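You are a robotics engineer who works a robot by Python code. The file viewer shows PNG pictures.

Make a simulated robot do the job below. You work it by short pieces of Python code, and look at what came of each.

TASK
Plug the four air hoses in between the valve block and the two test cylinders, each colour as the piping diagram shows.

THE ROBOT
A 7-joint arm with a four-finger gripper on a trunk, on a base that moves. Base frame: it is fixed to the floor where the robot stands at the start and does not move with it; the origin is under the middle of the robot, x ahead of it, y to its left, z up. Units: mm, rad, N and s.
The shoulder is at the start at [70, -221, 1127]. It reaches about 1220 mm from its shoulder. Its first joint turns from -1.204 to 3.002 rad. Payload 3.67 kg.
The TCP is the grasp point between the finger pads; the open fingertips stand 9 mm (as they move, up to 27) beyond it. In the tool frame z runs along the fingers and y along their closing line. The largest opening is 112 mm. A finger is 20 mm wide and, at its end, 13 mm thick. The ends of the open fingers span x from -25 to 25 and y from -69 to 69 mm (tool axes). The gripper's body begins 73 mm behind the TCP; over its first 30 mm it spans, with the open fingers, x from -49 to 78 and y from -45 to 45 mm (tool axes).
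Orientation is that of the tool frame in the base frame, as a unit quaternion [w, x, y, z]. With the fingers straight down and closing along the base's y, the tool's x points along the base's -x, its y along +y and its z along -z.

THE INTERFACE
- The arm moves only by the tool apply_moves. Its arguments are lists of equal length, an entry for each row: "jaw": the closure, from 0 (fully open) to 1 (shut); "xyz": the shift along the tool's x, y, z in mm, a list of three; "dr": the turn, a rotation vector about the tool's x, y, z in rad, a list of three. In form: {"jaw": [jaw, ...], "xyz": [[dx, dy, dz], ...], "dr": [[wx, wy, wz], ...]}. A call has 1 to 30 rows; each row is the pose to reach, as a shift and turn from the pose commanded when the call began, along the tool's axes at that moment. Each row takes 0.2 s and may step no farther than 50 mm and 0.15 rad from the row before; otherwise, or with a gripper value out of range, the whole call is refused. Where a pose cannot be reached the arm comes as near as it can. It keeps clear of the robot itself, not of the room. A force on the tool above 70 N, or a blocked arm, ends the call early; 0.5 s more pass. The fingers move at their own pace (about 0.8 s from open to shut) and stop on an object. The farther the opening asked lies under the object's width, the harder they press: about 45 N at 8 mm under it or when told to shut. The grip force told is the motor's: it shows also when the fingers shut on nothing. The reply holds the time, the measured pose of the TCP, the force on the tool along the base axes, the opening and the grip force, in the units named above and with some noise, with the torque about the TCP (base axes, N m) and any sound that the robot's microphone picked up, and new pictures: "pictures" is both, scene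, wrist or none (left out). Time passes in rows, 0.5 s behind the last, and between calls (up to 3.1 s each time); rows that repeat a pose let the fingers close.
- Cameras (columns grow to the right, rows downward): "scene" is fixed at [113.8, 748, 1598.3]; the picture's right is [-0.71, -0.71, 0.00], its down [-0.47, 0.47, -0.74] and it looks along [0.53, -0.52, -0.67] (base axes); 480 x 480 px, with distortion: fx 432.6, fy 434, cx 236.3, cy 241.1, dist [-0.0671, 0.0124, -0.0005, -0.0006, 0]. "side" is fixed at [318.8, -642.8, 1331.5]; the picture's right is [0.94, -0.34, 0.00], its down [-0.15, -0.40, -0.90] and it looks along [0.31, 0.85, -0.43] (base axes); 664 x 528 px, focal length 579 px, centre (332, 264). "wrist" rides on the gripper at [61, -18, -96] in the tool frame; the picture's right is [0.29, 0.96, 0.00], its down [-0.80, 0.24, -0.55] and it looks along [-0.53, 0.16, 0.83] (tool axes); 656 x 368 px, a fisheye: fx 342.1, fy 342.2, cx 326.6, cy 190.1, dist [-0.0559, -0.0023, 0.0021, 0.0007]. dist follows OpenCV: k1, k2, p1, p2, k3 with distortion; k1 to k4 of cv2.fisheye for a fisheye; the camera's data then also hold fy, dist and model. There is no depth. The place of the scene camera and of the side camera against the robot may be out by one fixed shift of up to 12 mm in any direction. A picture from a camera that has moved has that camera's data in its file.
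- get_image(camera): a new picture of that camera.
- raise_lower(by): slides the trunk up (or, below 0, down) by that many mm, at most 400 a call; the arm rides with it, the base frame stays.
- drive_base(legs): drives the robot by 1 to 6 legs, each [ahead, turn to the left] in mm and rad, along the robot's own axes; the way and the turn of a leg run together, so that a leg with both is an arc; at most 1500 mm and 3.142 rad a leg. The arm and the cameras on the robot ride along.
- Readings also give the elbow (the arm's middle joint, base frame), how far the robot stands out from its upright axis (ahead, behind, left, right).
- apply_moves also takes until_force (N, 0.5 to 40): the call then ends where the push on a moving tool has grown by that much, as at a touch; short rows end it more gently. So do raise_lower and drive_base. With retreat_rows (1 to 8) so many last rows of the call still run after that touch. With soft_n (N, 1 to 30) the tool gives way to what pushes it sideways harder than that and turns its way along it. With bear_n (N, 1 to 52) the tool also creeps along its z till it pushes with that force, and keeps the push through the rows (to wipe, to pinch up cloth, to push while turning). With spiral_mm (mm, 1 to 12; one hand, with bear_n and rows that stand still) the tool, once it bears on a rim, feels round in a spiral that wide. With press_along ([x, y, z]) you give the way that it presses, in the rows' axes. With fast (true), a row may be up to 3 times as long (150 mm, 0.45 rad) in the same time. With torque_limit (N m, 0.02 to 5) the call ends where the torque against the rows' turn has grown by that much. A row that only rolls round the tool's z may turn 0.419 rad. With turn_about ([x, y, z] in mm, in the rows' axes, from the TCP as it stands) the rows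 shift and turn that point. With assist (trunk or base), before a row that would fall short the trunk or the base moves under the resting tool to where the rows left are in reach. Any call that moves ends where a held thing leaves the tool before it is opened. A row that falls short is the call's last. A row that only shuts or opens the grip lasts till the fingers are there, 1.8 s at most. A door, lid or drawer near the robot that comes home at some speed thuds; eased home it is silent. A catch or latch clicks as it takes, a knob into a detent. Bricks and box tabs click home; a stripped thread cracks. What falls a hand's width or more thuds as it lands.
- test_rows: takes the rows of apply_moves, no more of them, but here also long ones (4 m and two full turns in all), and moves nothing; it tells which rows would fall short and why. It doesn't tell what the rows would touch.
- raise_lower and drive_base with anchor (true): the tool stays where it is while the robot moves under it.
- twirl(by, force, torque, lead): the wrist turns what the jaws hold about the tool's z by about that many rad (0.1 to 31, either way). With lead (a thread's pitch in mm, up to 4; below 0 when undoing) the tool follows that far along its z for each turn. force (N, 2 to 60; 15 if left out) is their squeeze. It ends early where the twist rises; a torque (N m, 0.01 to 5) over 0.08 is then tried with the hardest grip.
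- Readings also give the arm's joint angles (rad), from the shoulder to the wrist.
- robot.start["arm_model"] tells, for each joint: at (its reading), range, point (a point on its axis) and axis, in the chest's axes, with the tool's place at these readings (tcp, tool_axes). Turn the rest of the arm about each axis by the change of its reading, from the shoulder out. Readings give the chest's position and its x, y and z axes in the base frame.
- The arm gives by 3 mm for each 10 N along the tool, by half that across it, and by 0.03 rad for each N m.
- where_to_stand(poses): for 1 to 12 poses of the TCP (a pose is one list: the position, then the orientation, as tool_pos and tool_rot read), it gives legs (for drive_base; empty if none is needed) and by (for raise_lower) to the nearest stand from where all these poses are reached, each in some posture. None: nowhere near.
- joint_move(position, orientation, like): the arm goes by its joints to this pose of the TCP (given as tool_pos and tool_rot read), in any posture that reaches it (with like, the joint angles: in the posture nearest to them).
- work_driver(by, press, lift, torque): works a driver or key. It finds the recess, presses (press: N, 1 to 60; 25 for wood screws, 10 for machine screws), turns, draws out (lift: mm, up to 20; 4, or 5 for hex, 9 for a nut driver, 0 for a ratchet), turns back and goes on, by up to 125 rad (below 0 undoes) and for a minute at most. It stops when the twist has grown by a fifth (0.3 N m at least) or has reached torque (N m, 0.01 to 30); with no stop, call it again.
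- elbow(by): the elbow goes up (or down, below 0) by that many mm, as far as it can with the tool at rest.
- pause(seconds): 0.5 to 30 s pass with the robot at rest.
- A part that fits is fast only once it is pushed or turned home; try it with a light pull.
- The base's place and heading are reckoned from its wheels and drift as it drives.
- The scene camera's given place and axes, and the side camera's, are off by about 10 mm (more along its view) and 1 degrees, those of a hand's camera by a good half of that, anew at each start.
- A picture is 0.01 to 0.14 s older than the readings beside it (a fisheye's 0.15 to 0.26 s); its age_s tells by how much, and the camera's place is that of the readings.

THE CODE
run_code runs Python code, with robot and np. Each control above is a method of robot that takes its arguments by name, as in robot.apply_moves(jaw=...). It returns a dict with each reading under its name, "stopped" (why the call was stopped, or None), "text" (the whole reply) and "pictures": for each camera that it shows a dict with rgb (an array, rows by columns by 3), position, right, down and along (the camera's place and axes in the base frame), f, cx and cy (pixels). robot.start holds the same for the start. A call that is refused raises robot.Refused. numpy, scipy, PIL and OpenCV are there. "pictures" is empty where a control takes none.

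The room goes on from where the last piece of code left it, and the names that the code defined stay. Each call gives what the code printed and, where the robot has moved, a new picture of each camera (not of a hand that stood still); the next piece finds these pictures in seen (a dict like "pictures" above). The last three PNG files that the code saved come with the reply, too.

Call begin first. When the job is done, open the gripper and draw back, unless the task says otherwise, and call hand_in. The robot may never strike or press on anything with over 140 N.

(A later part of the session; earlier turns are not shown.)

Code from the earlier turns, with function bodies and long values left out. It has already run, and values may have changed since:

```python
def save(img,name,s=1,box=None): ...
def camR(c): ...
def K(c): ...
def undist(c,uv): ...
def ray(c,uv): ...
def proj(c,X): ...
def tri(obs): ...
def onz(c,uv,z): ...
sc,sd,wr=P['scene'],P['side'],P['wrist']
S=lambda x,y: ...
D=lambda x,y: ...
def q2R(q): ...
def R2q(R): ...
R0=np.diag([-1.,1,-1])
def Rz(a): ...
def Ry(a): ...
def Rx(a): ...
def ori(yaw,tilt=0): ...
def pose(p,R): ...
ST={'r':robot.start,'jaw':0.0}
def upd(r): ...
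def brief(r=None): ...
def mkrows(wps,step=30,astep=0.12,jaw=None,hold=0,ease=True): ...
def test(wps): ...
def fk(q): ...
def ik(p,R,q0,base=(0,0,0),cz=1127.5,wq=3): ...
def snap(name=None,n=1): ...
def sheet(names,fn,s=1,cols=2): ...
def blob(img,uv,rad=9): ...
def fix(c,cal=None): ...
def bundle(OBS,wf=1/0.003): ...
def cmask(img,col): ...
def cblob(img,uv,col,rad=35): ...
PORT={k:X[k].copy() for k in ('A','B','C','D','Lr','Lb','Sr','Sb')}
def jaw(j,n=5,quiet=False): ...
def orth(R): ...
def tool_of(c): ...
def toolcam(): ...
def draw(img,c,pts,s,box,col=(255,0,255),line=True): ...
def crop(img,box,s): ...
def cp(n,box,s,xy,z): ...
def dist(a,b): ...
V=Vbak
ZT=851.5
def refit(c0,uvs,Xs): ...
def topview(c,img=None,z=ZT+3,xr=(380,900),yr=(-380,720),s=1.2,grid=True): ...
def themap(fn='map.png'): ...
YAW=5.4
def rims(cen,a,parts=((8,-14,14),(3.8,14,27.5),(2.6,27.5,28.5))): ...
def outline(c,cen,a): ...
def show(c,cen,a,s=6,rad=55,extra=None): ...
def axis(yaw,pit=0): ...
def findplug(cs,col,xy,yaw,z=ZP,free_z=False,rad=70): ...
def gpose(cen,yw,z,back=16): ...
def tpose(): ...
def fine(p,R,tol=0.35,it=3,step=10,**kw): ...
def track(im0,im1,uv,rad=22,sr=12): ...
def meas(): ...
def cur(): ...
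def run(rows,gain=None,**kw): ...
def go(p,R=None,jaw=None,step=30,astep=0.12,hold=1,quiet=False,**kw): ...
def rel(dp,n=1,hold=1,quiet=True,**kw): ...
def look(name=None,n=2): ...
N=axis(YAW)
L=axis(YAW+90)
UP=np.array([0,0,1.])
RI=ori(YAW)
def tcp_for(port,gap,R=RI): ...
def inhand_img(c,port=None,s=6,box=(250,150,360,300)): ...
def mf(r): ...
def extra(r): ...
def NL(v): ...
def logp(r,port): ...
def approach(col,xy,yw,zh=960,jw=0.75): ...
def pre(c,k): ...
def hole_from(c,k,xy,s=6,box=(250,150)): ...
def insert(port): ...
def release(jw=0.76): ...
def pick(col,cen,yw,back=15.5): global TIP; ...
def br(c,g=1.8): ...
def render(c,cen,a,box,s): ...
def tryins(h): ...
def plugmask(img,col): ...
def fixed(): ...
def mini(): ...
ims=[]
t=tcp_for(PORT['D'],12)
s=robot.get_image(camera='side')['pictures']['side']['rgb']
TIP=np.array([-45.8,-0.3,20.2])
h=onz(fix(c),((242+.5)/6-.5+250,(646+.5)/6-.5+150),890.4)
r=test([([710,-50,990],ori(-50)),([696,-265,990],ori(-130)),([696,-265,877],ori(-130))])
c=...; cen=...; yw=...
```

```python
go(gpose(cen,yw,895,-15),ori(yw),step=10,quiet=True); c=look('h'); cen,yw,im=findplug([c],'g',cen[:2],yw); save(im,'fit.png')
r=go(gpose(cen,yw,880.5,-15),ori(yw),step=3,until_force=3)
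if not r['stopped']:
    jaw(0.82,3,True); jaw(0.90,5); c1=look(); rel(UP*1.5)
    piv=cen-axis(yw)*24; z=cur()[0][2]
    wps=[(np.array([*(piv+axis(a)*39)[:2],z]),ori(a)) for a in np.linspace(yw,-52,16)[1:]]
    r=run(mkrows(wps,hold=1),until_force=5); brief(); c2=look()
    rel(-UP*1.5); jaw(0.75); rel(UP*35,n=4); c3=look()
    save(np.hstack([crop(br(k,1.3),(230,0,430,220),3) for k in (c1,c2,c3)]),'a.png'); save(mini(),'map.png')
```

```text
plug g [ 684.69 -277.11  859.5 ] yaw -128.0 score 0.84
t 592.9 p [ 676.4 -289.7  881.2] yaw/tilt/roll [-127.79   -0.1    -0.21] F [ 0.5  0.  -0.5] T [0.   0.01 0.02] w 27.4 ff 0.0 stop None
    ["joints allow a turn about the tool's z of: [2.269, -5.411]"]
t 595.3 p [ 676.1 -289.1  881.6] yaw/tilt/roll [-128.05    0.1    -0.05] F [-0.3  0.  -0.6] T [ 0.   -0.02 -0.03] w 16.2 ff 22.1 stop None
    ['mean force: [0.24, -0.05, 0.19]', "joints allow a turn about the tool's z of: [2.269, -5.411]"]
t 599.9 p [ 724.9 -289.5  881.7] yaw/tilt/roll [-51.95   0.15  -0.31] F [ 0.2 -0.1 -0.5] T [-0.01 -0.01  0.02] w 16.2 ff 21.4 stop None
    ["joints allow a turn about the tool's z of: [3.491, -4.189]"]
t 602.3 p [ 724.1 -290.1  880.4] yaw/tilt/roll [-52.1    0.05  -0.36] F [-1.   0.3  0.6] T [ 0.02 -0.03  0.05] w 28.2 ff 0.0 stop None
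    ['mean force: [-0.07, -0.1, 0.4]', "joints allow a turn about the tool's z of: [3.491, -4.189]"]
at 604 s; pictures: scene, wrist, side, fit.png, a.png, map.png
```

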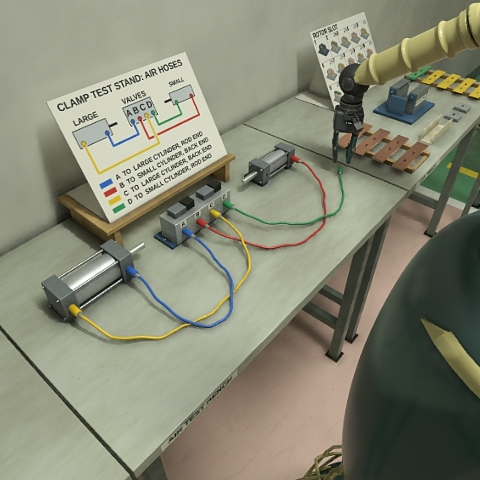

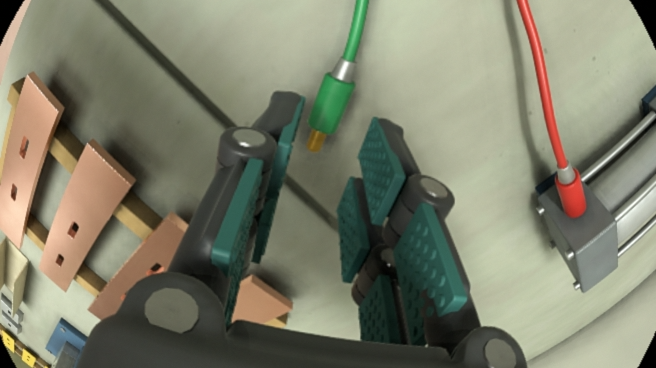

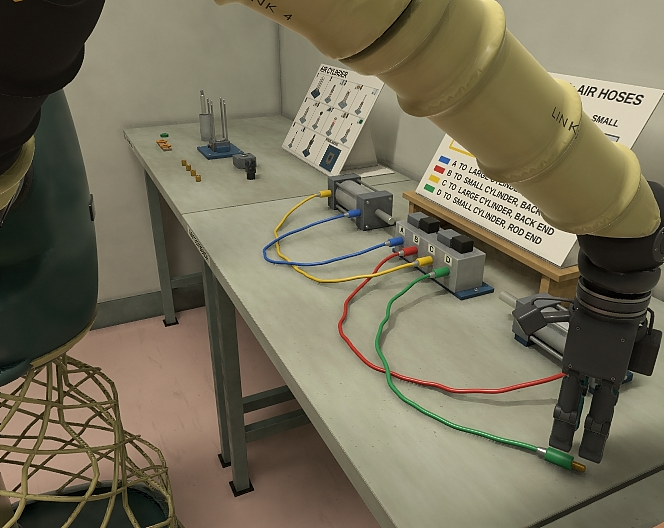

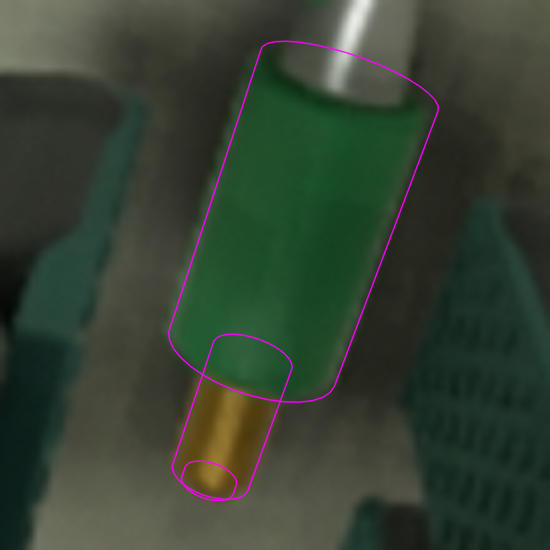

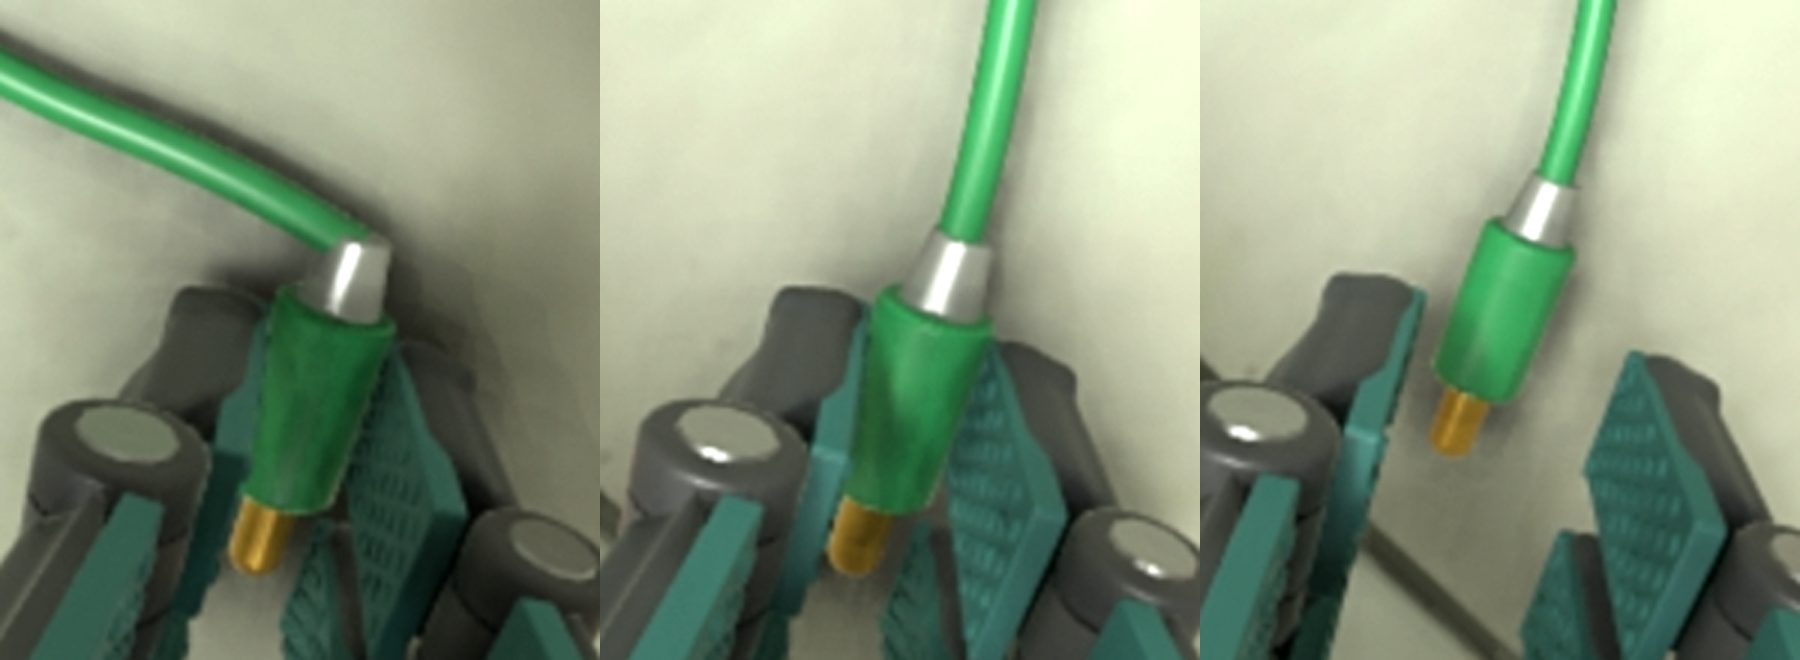

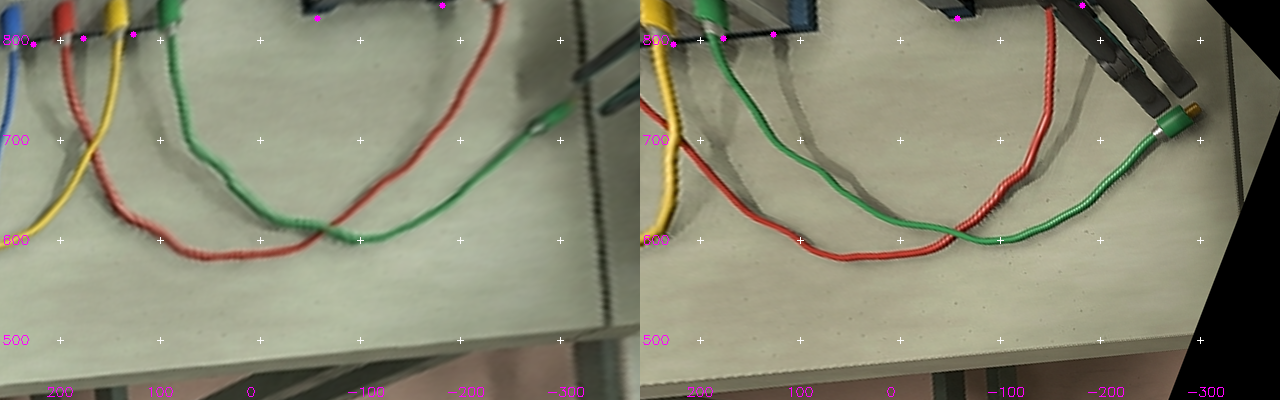

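```python
cen,yw,im=findplug([c3],'g',(piv+axis(-52)*24)[:2],-53); save(im,'a.png')
print(pick('g',cen,yw),TIP)
```

```text
plug g [ 713.37 -278.87  859.5 ] yaw -55.2 score 0.79
plug g [ 713.02 -278.22  859.5 ] yaw -54.5 score 0.75
touch at 877.3 [-0.63  0.08  1.45]
plug g [ 713.8  -278.93  858.63] yaw -55.5 score 0.79
in tool [-16.55   0.1   20.2 ]
t 614.2 p [ 705.5 -265.4  879.1] yaw/tilt/roll [-54.67  -0.15  -0.21] F [-0.3  0.  -0.5] T [0.   0.01 0.  ] w 16.1 ff 45.2 stop None
    ['mean force: [-0.24, -0.11, 0.12]', "joints allow a turn about the tool's z of: [3.491, -4.189]"]
True [-45.05  -0.6   20.2 ]
at 615 s; pictures: scene, wrist, side, a.png, fit.png
```

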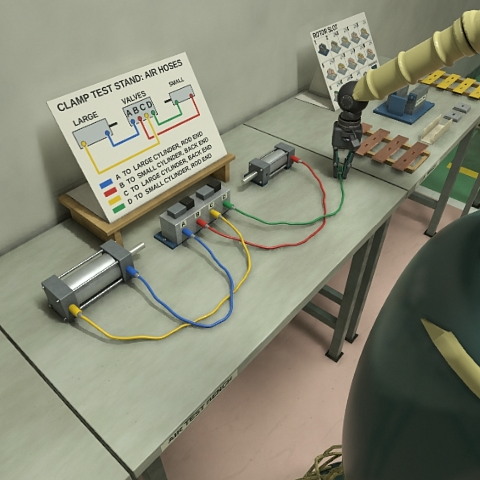

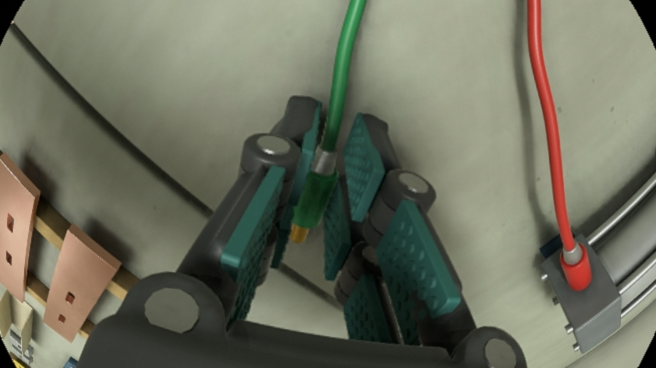

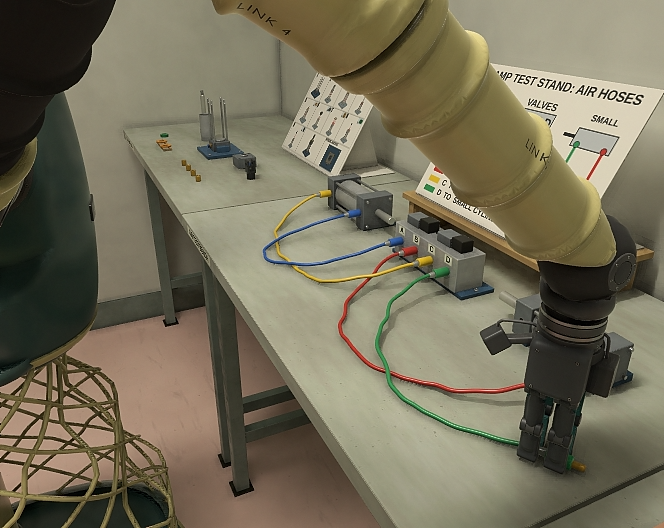

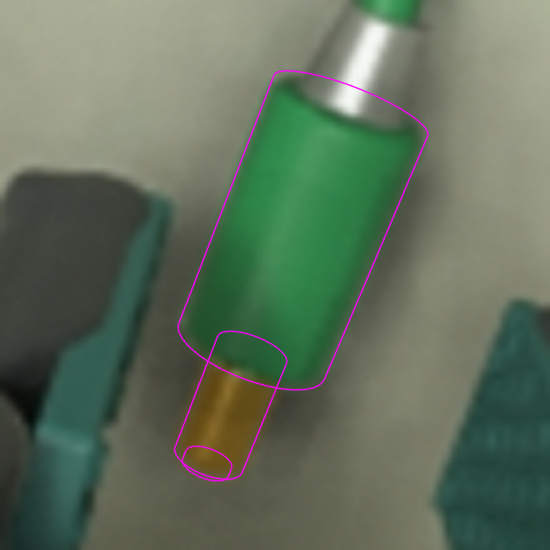

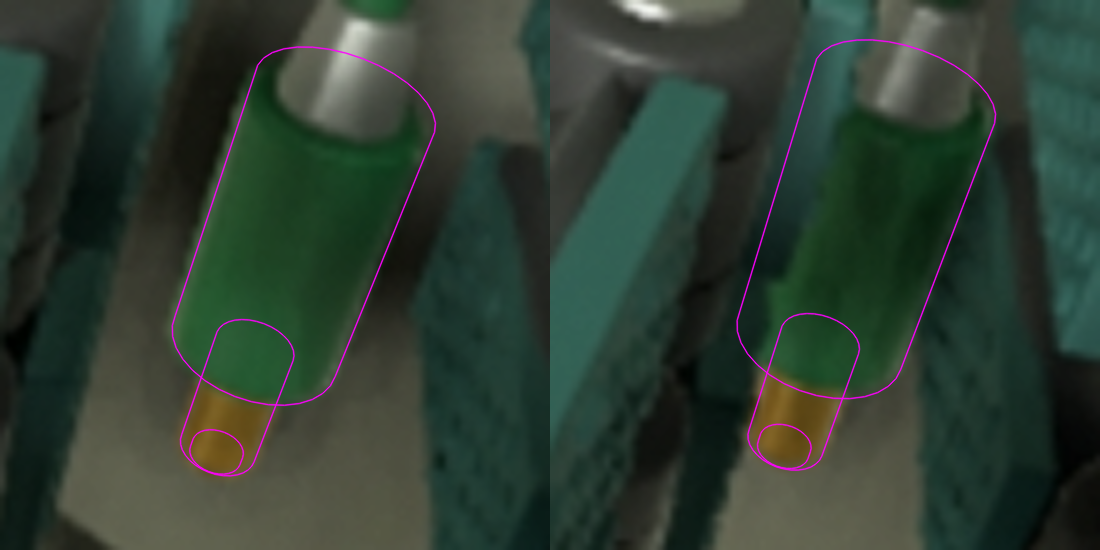

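```python
PORT['Sr'][2]=891.0; t=tcp_for(PORT['Sr'],12); ims=[]
p,R=cur(); go(p+[3,10,60],R,step=10,quiet=True); go([735,-175,985],ori(-28),step=10,astep=0.06,quiet=True); ims.append(mini())
go([t[0],t[1],965],RI,step=10,astep=0.06,quiet=True)
go(t,RI,step=7); c=look('i0'); ims.append(mini()); pre(c,'Sr'); save(np.vstack(ims),'map.png')
```

```text
t 623.9 p [766.1 -63.7 911.9] yaw/tilt/roll [5.27 0.23 0.1 ] F [ 0.4 -0.3  1. ] T [-0.03 -0.01 -0.01] w 15.8 ff 45.0 stop None
    ["joints allow a turn about the tool's z of: [4.014, -3.491]"]
at 624 s; pictures: scene, wrist, side, fit.png, map.png
```

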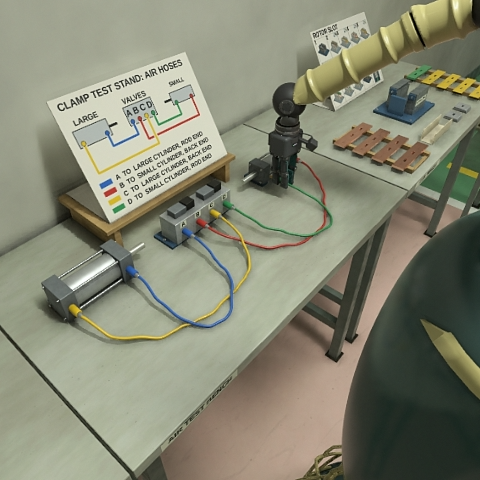

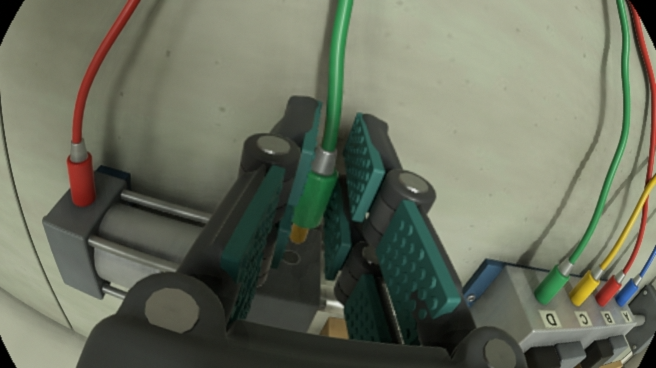

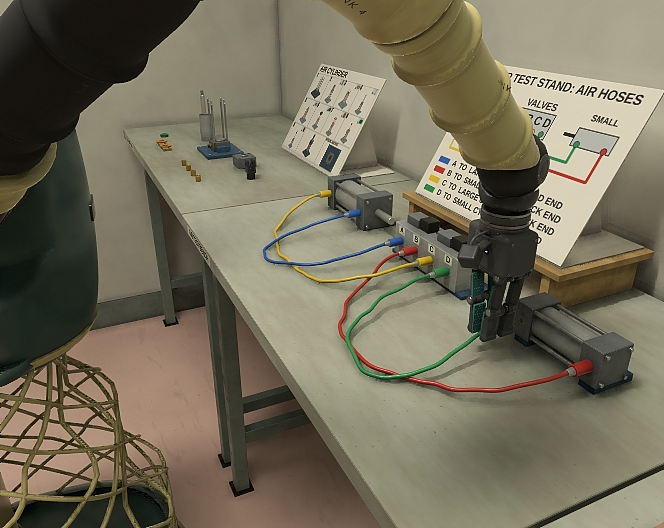

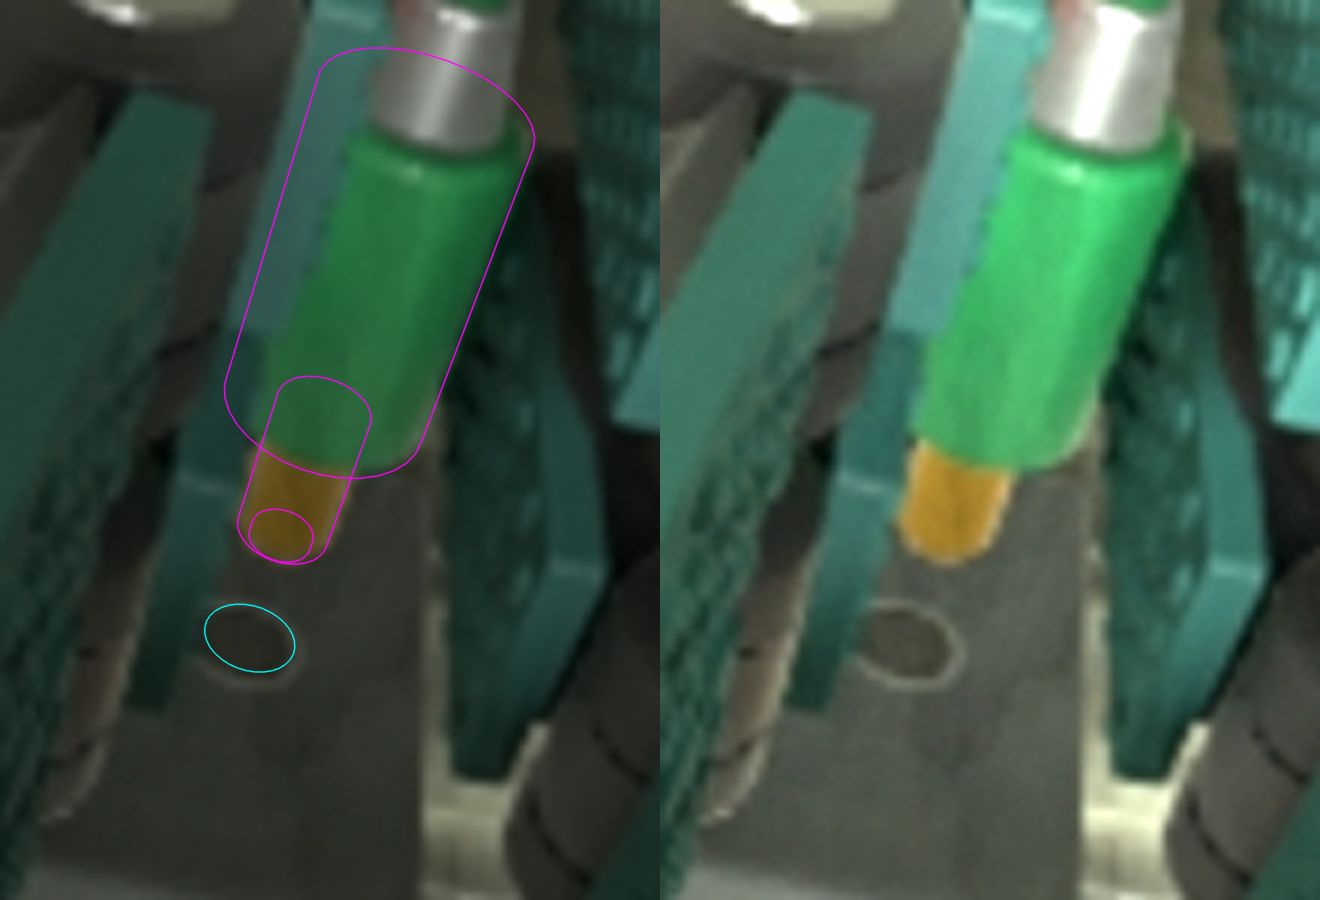

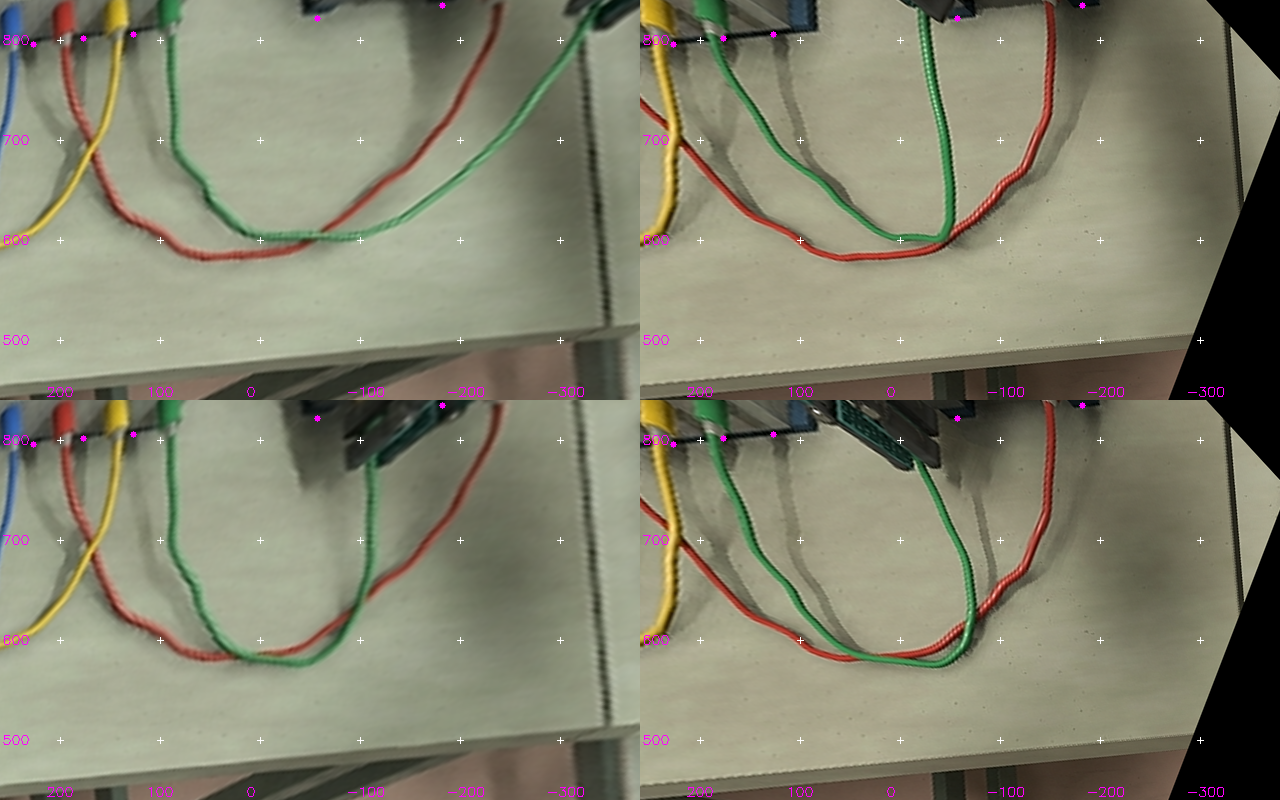

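```python
TIP=np.array([-44.8,-0.35,20.2])
h=onz(fix(c),((245+.5)/6-.5+250,(646+.5)/6-.5+150),891.0); print(NL(h-PORT['Sr']))
tryins(h); themap()
```

```text
[ 1.18 -0.12  0.  ]
cmd [-2.5 -0.   0. ] meas [-2.85  0.43  0.03] F [ 0.12  0.19 -0.4 ] w 15.8 []
cmd [-1.  0.  0.] meas [-0.79 -0.92 -0.4 ] F [ 0.14 -0.16 -0.3 ] w 15.8 []
cmd [0.5 0.  0. ] meas [ 0.94 -0.01 -0.1 ] F [-0.12 -0.02 -0.61] w 15.8 []
cmd [2. 0. 0.] meas [ 2.8  -0.7  -0.38] F [-0.22 -0.31 -0.52] w 15.8 []
cmd [3.5 0.  0. ] meas [ 2.54 -0.06 -0.28] F [-2.   -0.66 -0.89] w 15.8 []
cmd [5. 0. 0.] meas [ 4.73 -0.16 -0.35] F [-3.36 -2.   -1.35] w 15.8 []
cmd [ 6.5 -0.3 -0.2] meas [ 6.71  0.04 -0.81] F [-2.82 -0.26  0.11] w 15.8 []
cmd [ 8.  -0.3 -0.2] meas [ 7.95 -0.39  0.36] F [-4.3   0.98 -1.13] w 15.8 []
cmd [ 9.5  -0.15 -0.37] meas [ 8.51 -0.87 -0.22] F [-6.68  0.33  0.35] w 15.8 []
cmd [11.   -0.15 -0.37] meas [ 8.91 -0.85 -0.1 ] F [-8.35  0.83  0.6 ] w 15.8 []
cmd [12.5  -0.15 -0.37] meas [10.38 -0.4   0.2 ] F [-10.73   0.74   0.18] w 15.8 []
cmd [14.   -0.15 -0.37] meas [10.11 -0.66 -0.09] F [-12.79  -0.62   1.29] w 15.8 []
cmd [15.5  -0.15 -0.18] meas [12.87 -0.37  0.06] F [-9.91  0.51  0.73] w 15.8 ['heard: snap']
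cmd [17.   -0.15 -0.18] meas [14.79 -0.9   0.55] F [-10.43  -0.67   1.11] w 15.8 []
cmd [18.5  -0.15 -0.01] meas [14.85 -0.88  0.64] F [-14.32  -0.8    1.73] w 15.8 []
cmd [20.   -0.15  0.25] meas [14.34  0.01  0.31] F [-19.13  -0.45  -0.01] w 15.8 []
snap True
cmd [14.26 -0.15  0.25] meas [13.9  -0.31  0.02] F [-4.33 -0.39 -2.35] w 15.8 []
cmd [13.06 -0.15  0.25] meas [14.41 -0.48  0.62] F [ 1.08 -0.12 -2.16] w 15.8 []
cmd [11.86 -0.15  0.25] meas [13.67 -0.19 -0.52] F [ 5.77 -0.88 -1.9 ] w 15.8 []
cmd [14.06 -0.33 -0.13] meas [14.46 -1.13 -0.43] F [ 0.73  0.68 -1.44] w 15.8 []
holds True
t 646.4 p [792.8 -60.1 980.9] yaw/tilt/roll [5.84 0.12 0.11] F [ 0.1 -1.3 -0.5] T [-0.02  0.   -0.01] w 26.5 ff 0.0 stop None
    ['mean force: [0.6, 0.0, -0.13]']
at 646 s; pictures: scene, wrist, side, a.png, map.png
```

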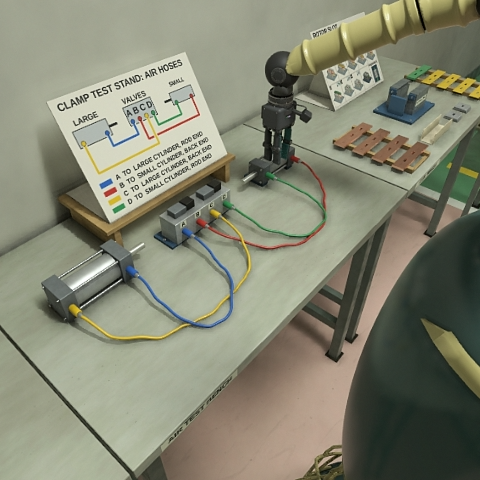

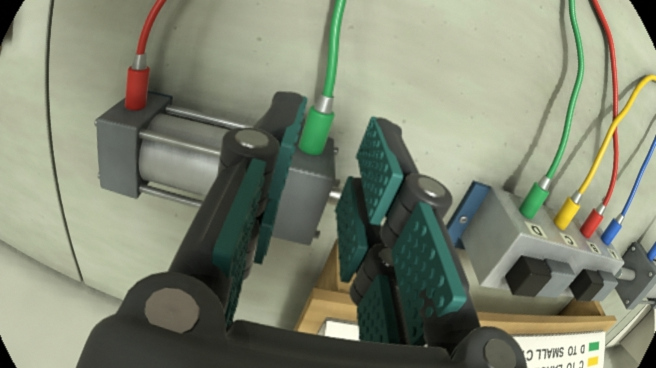

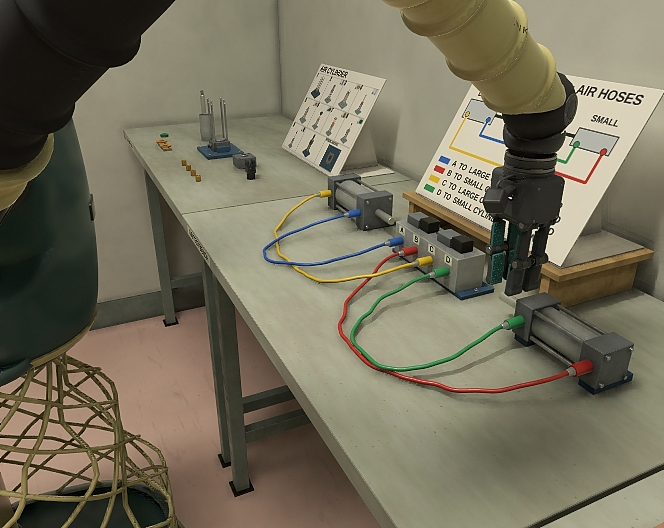

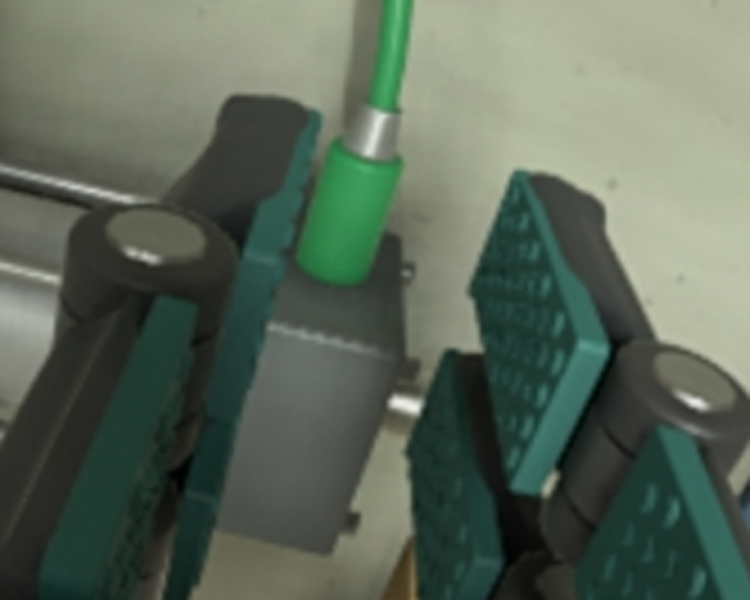

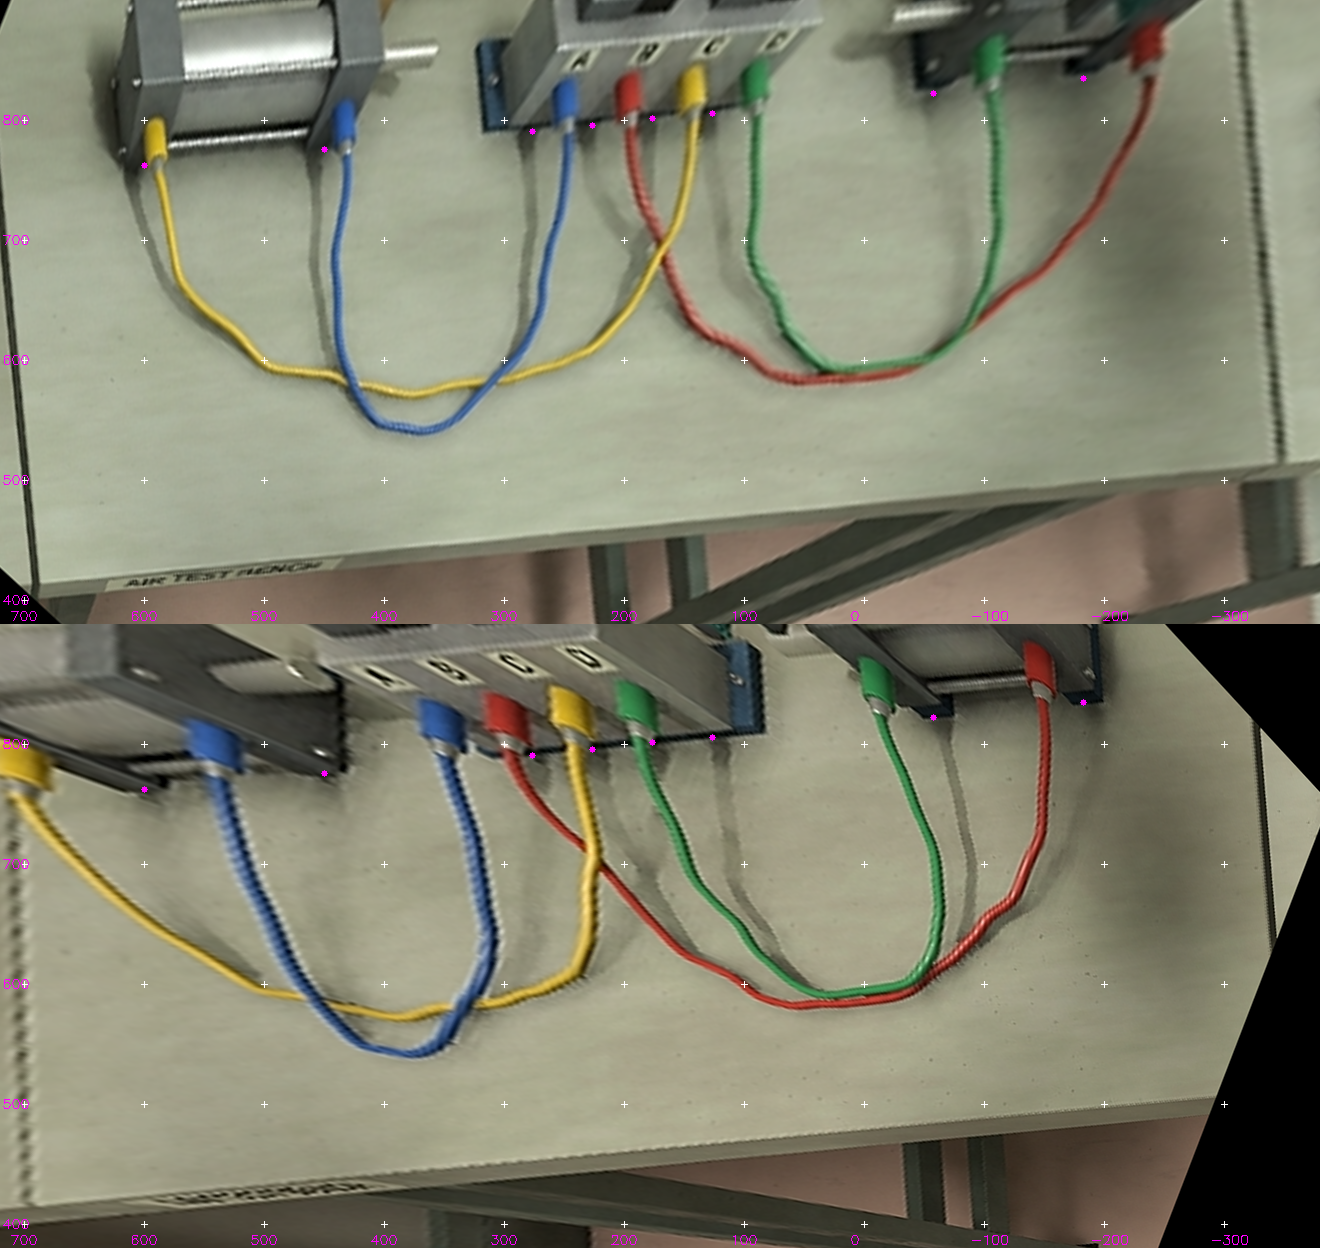

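```python
ST['jaw']=0.5; ims=[]
go([760,-60,1020],RI,quiet=True)
for k,q in (('S',(PORT['Sr']+PORT['Sb'])/2),('V',(PORT['B']+PORT['C'])/2),('L',(PORT['Lr']+PORT['Lb'])/2)):
    p=q-N*24-L*35; p[2]=1020
    r=go(p,ori(YAW+90),quiet=True)
    if r['stopped']: break
    c=look(k,3); ims.append(crop(c['rgb'],(240,0,440,300),3))
save(np.hstack(ims),'a.png')
```

```text
at 658 s; pictures: scene, wrist, side, a.png
```

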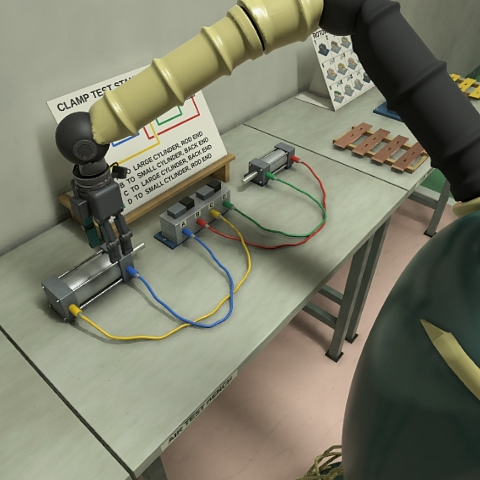

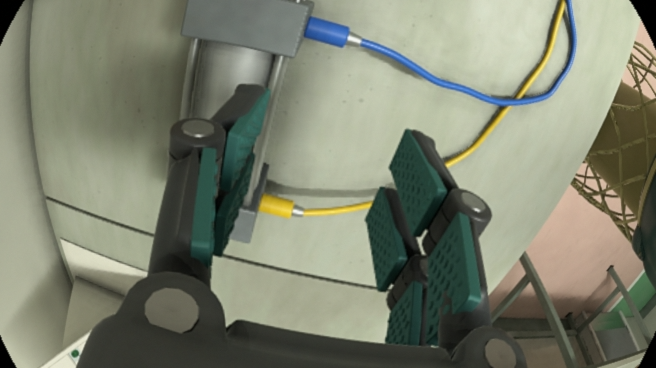

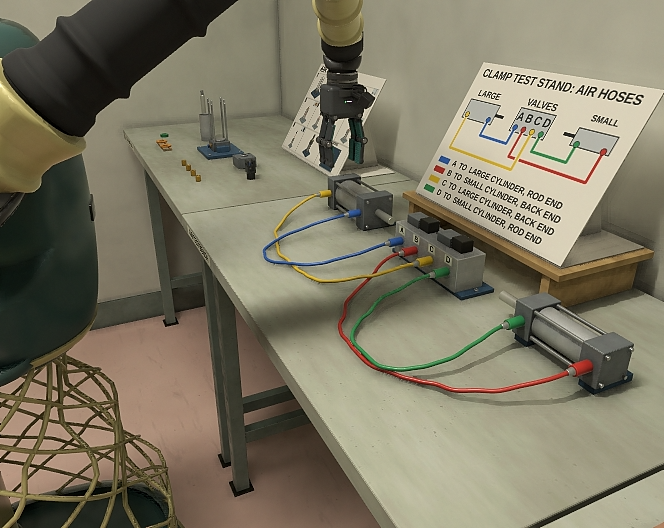

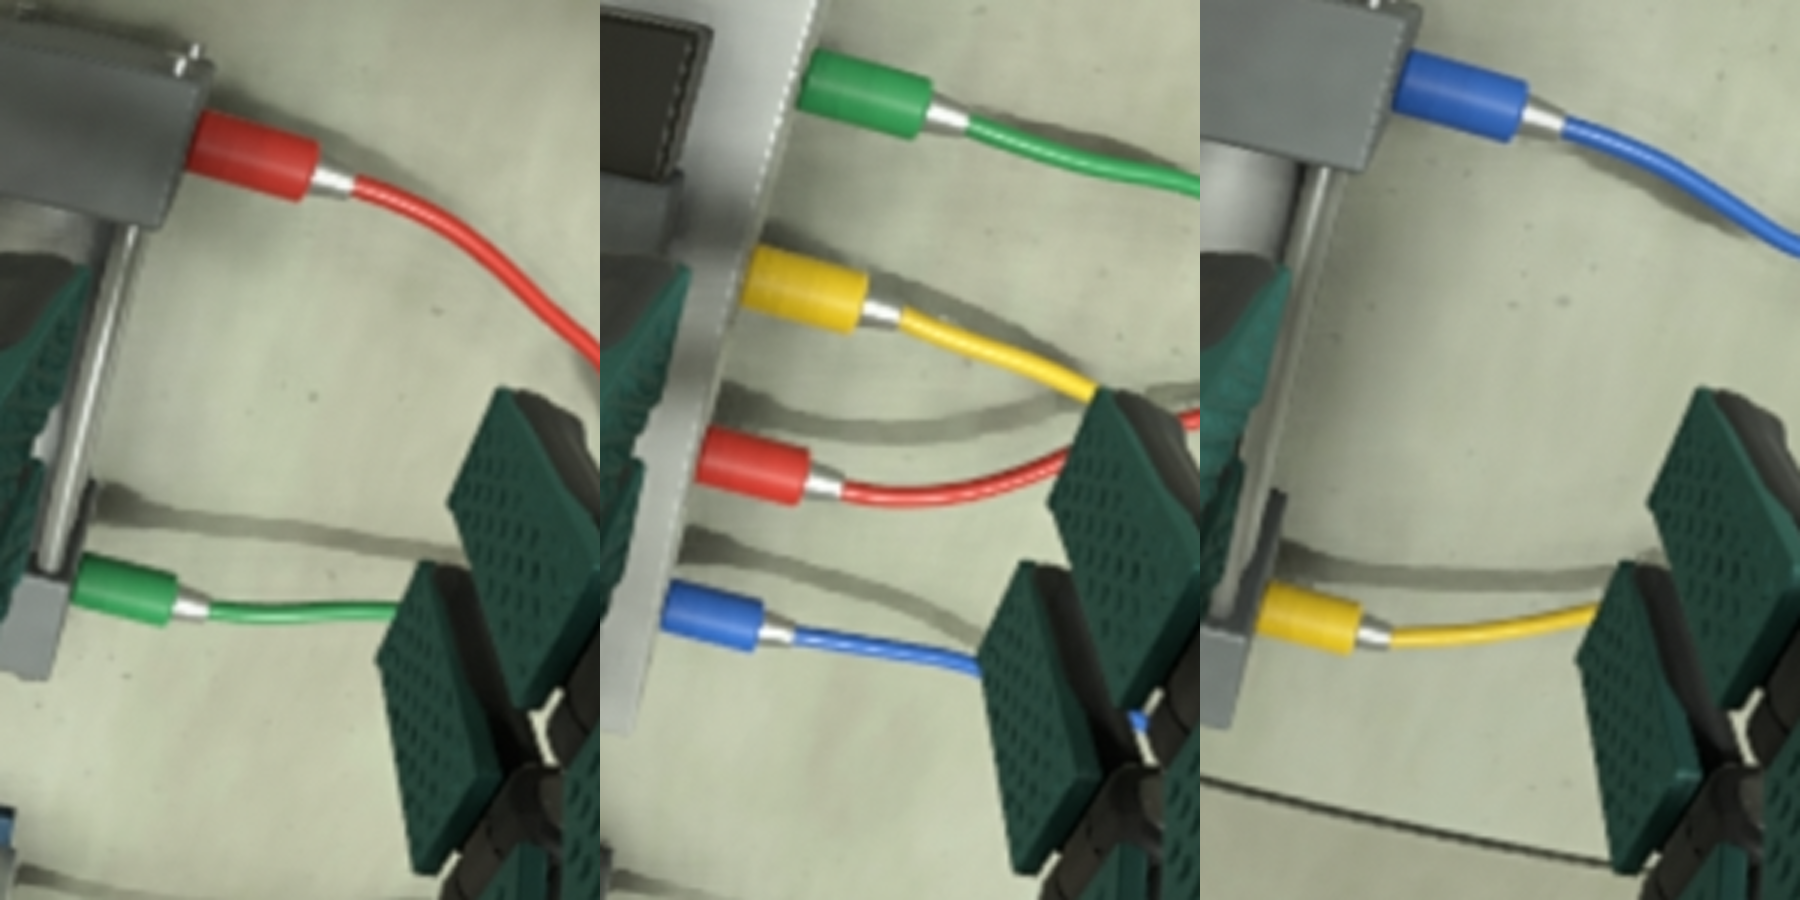

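```python
go([660,460,1100],ori(50),quiet=True); ST['jaw']=0.0
go([500,380,1230],R0); upd(robot.pause(seconds=3)); brief()
a,b=fixed()
save(np.hstack([sd['rgb'],b['rgb']]),'cmp.png',1.4); save(np.hstack([sc['rgb'],a['rgb']]),'cmp2.png',1.8)
save(crop(b['rgb'],(240,50,664,420),3),'a.png')
```

```text
t 661.8 p [ 499.9  381.  1230.3] yaw/tilt/roll [ 0.   -0.11  0.23] F [-0.8  1.2  0.4] T [0. 0. 0.] w 112.0 ff 0.1 stop None
    ["joints allow a turn about the tool's z of: [1.92, -4.887]"]
t 664.8 p [ 499.8  380.5 1230.4] yaw/tilt/roll [ 0.   -0.23  0.23] F [-0.1 -0.2  0.2] T [-0.03  0.02 -0.01] w 112.0 ff 0.0 stop None
    ['mean force: [-0.06, -0.02, -0.1]']
at 665 s; pictures: scene, wrist, side, cmp.png, cmp2.png, a.png
```

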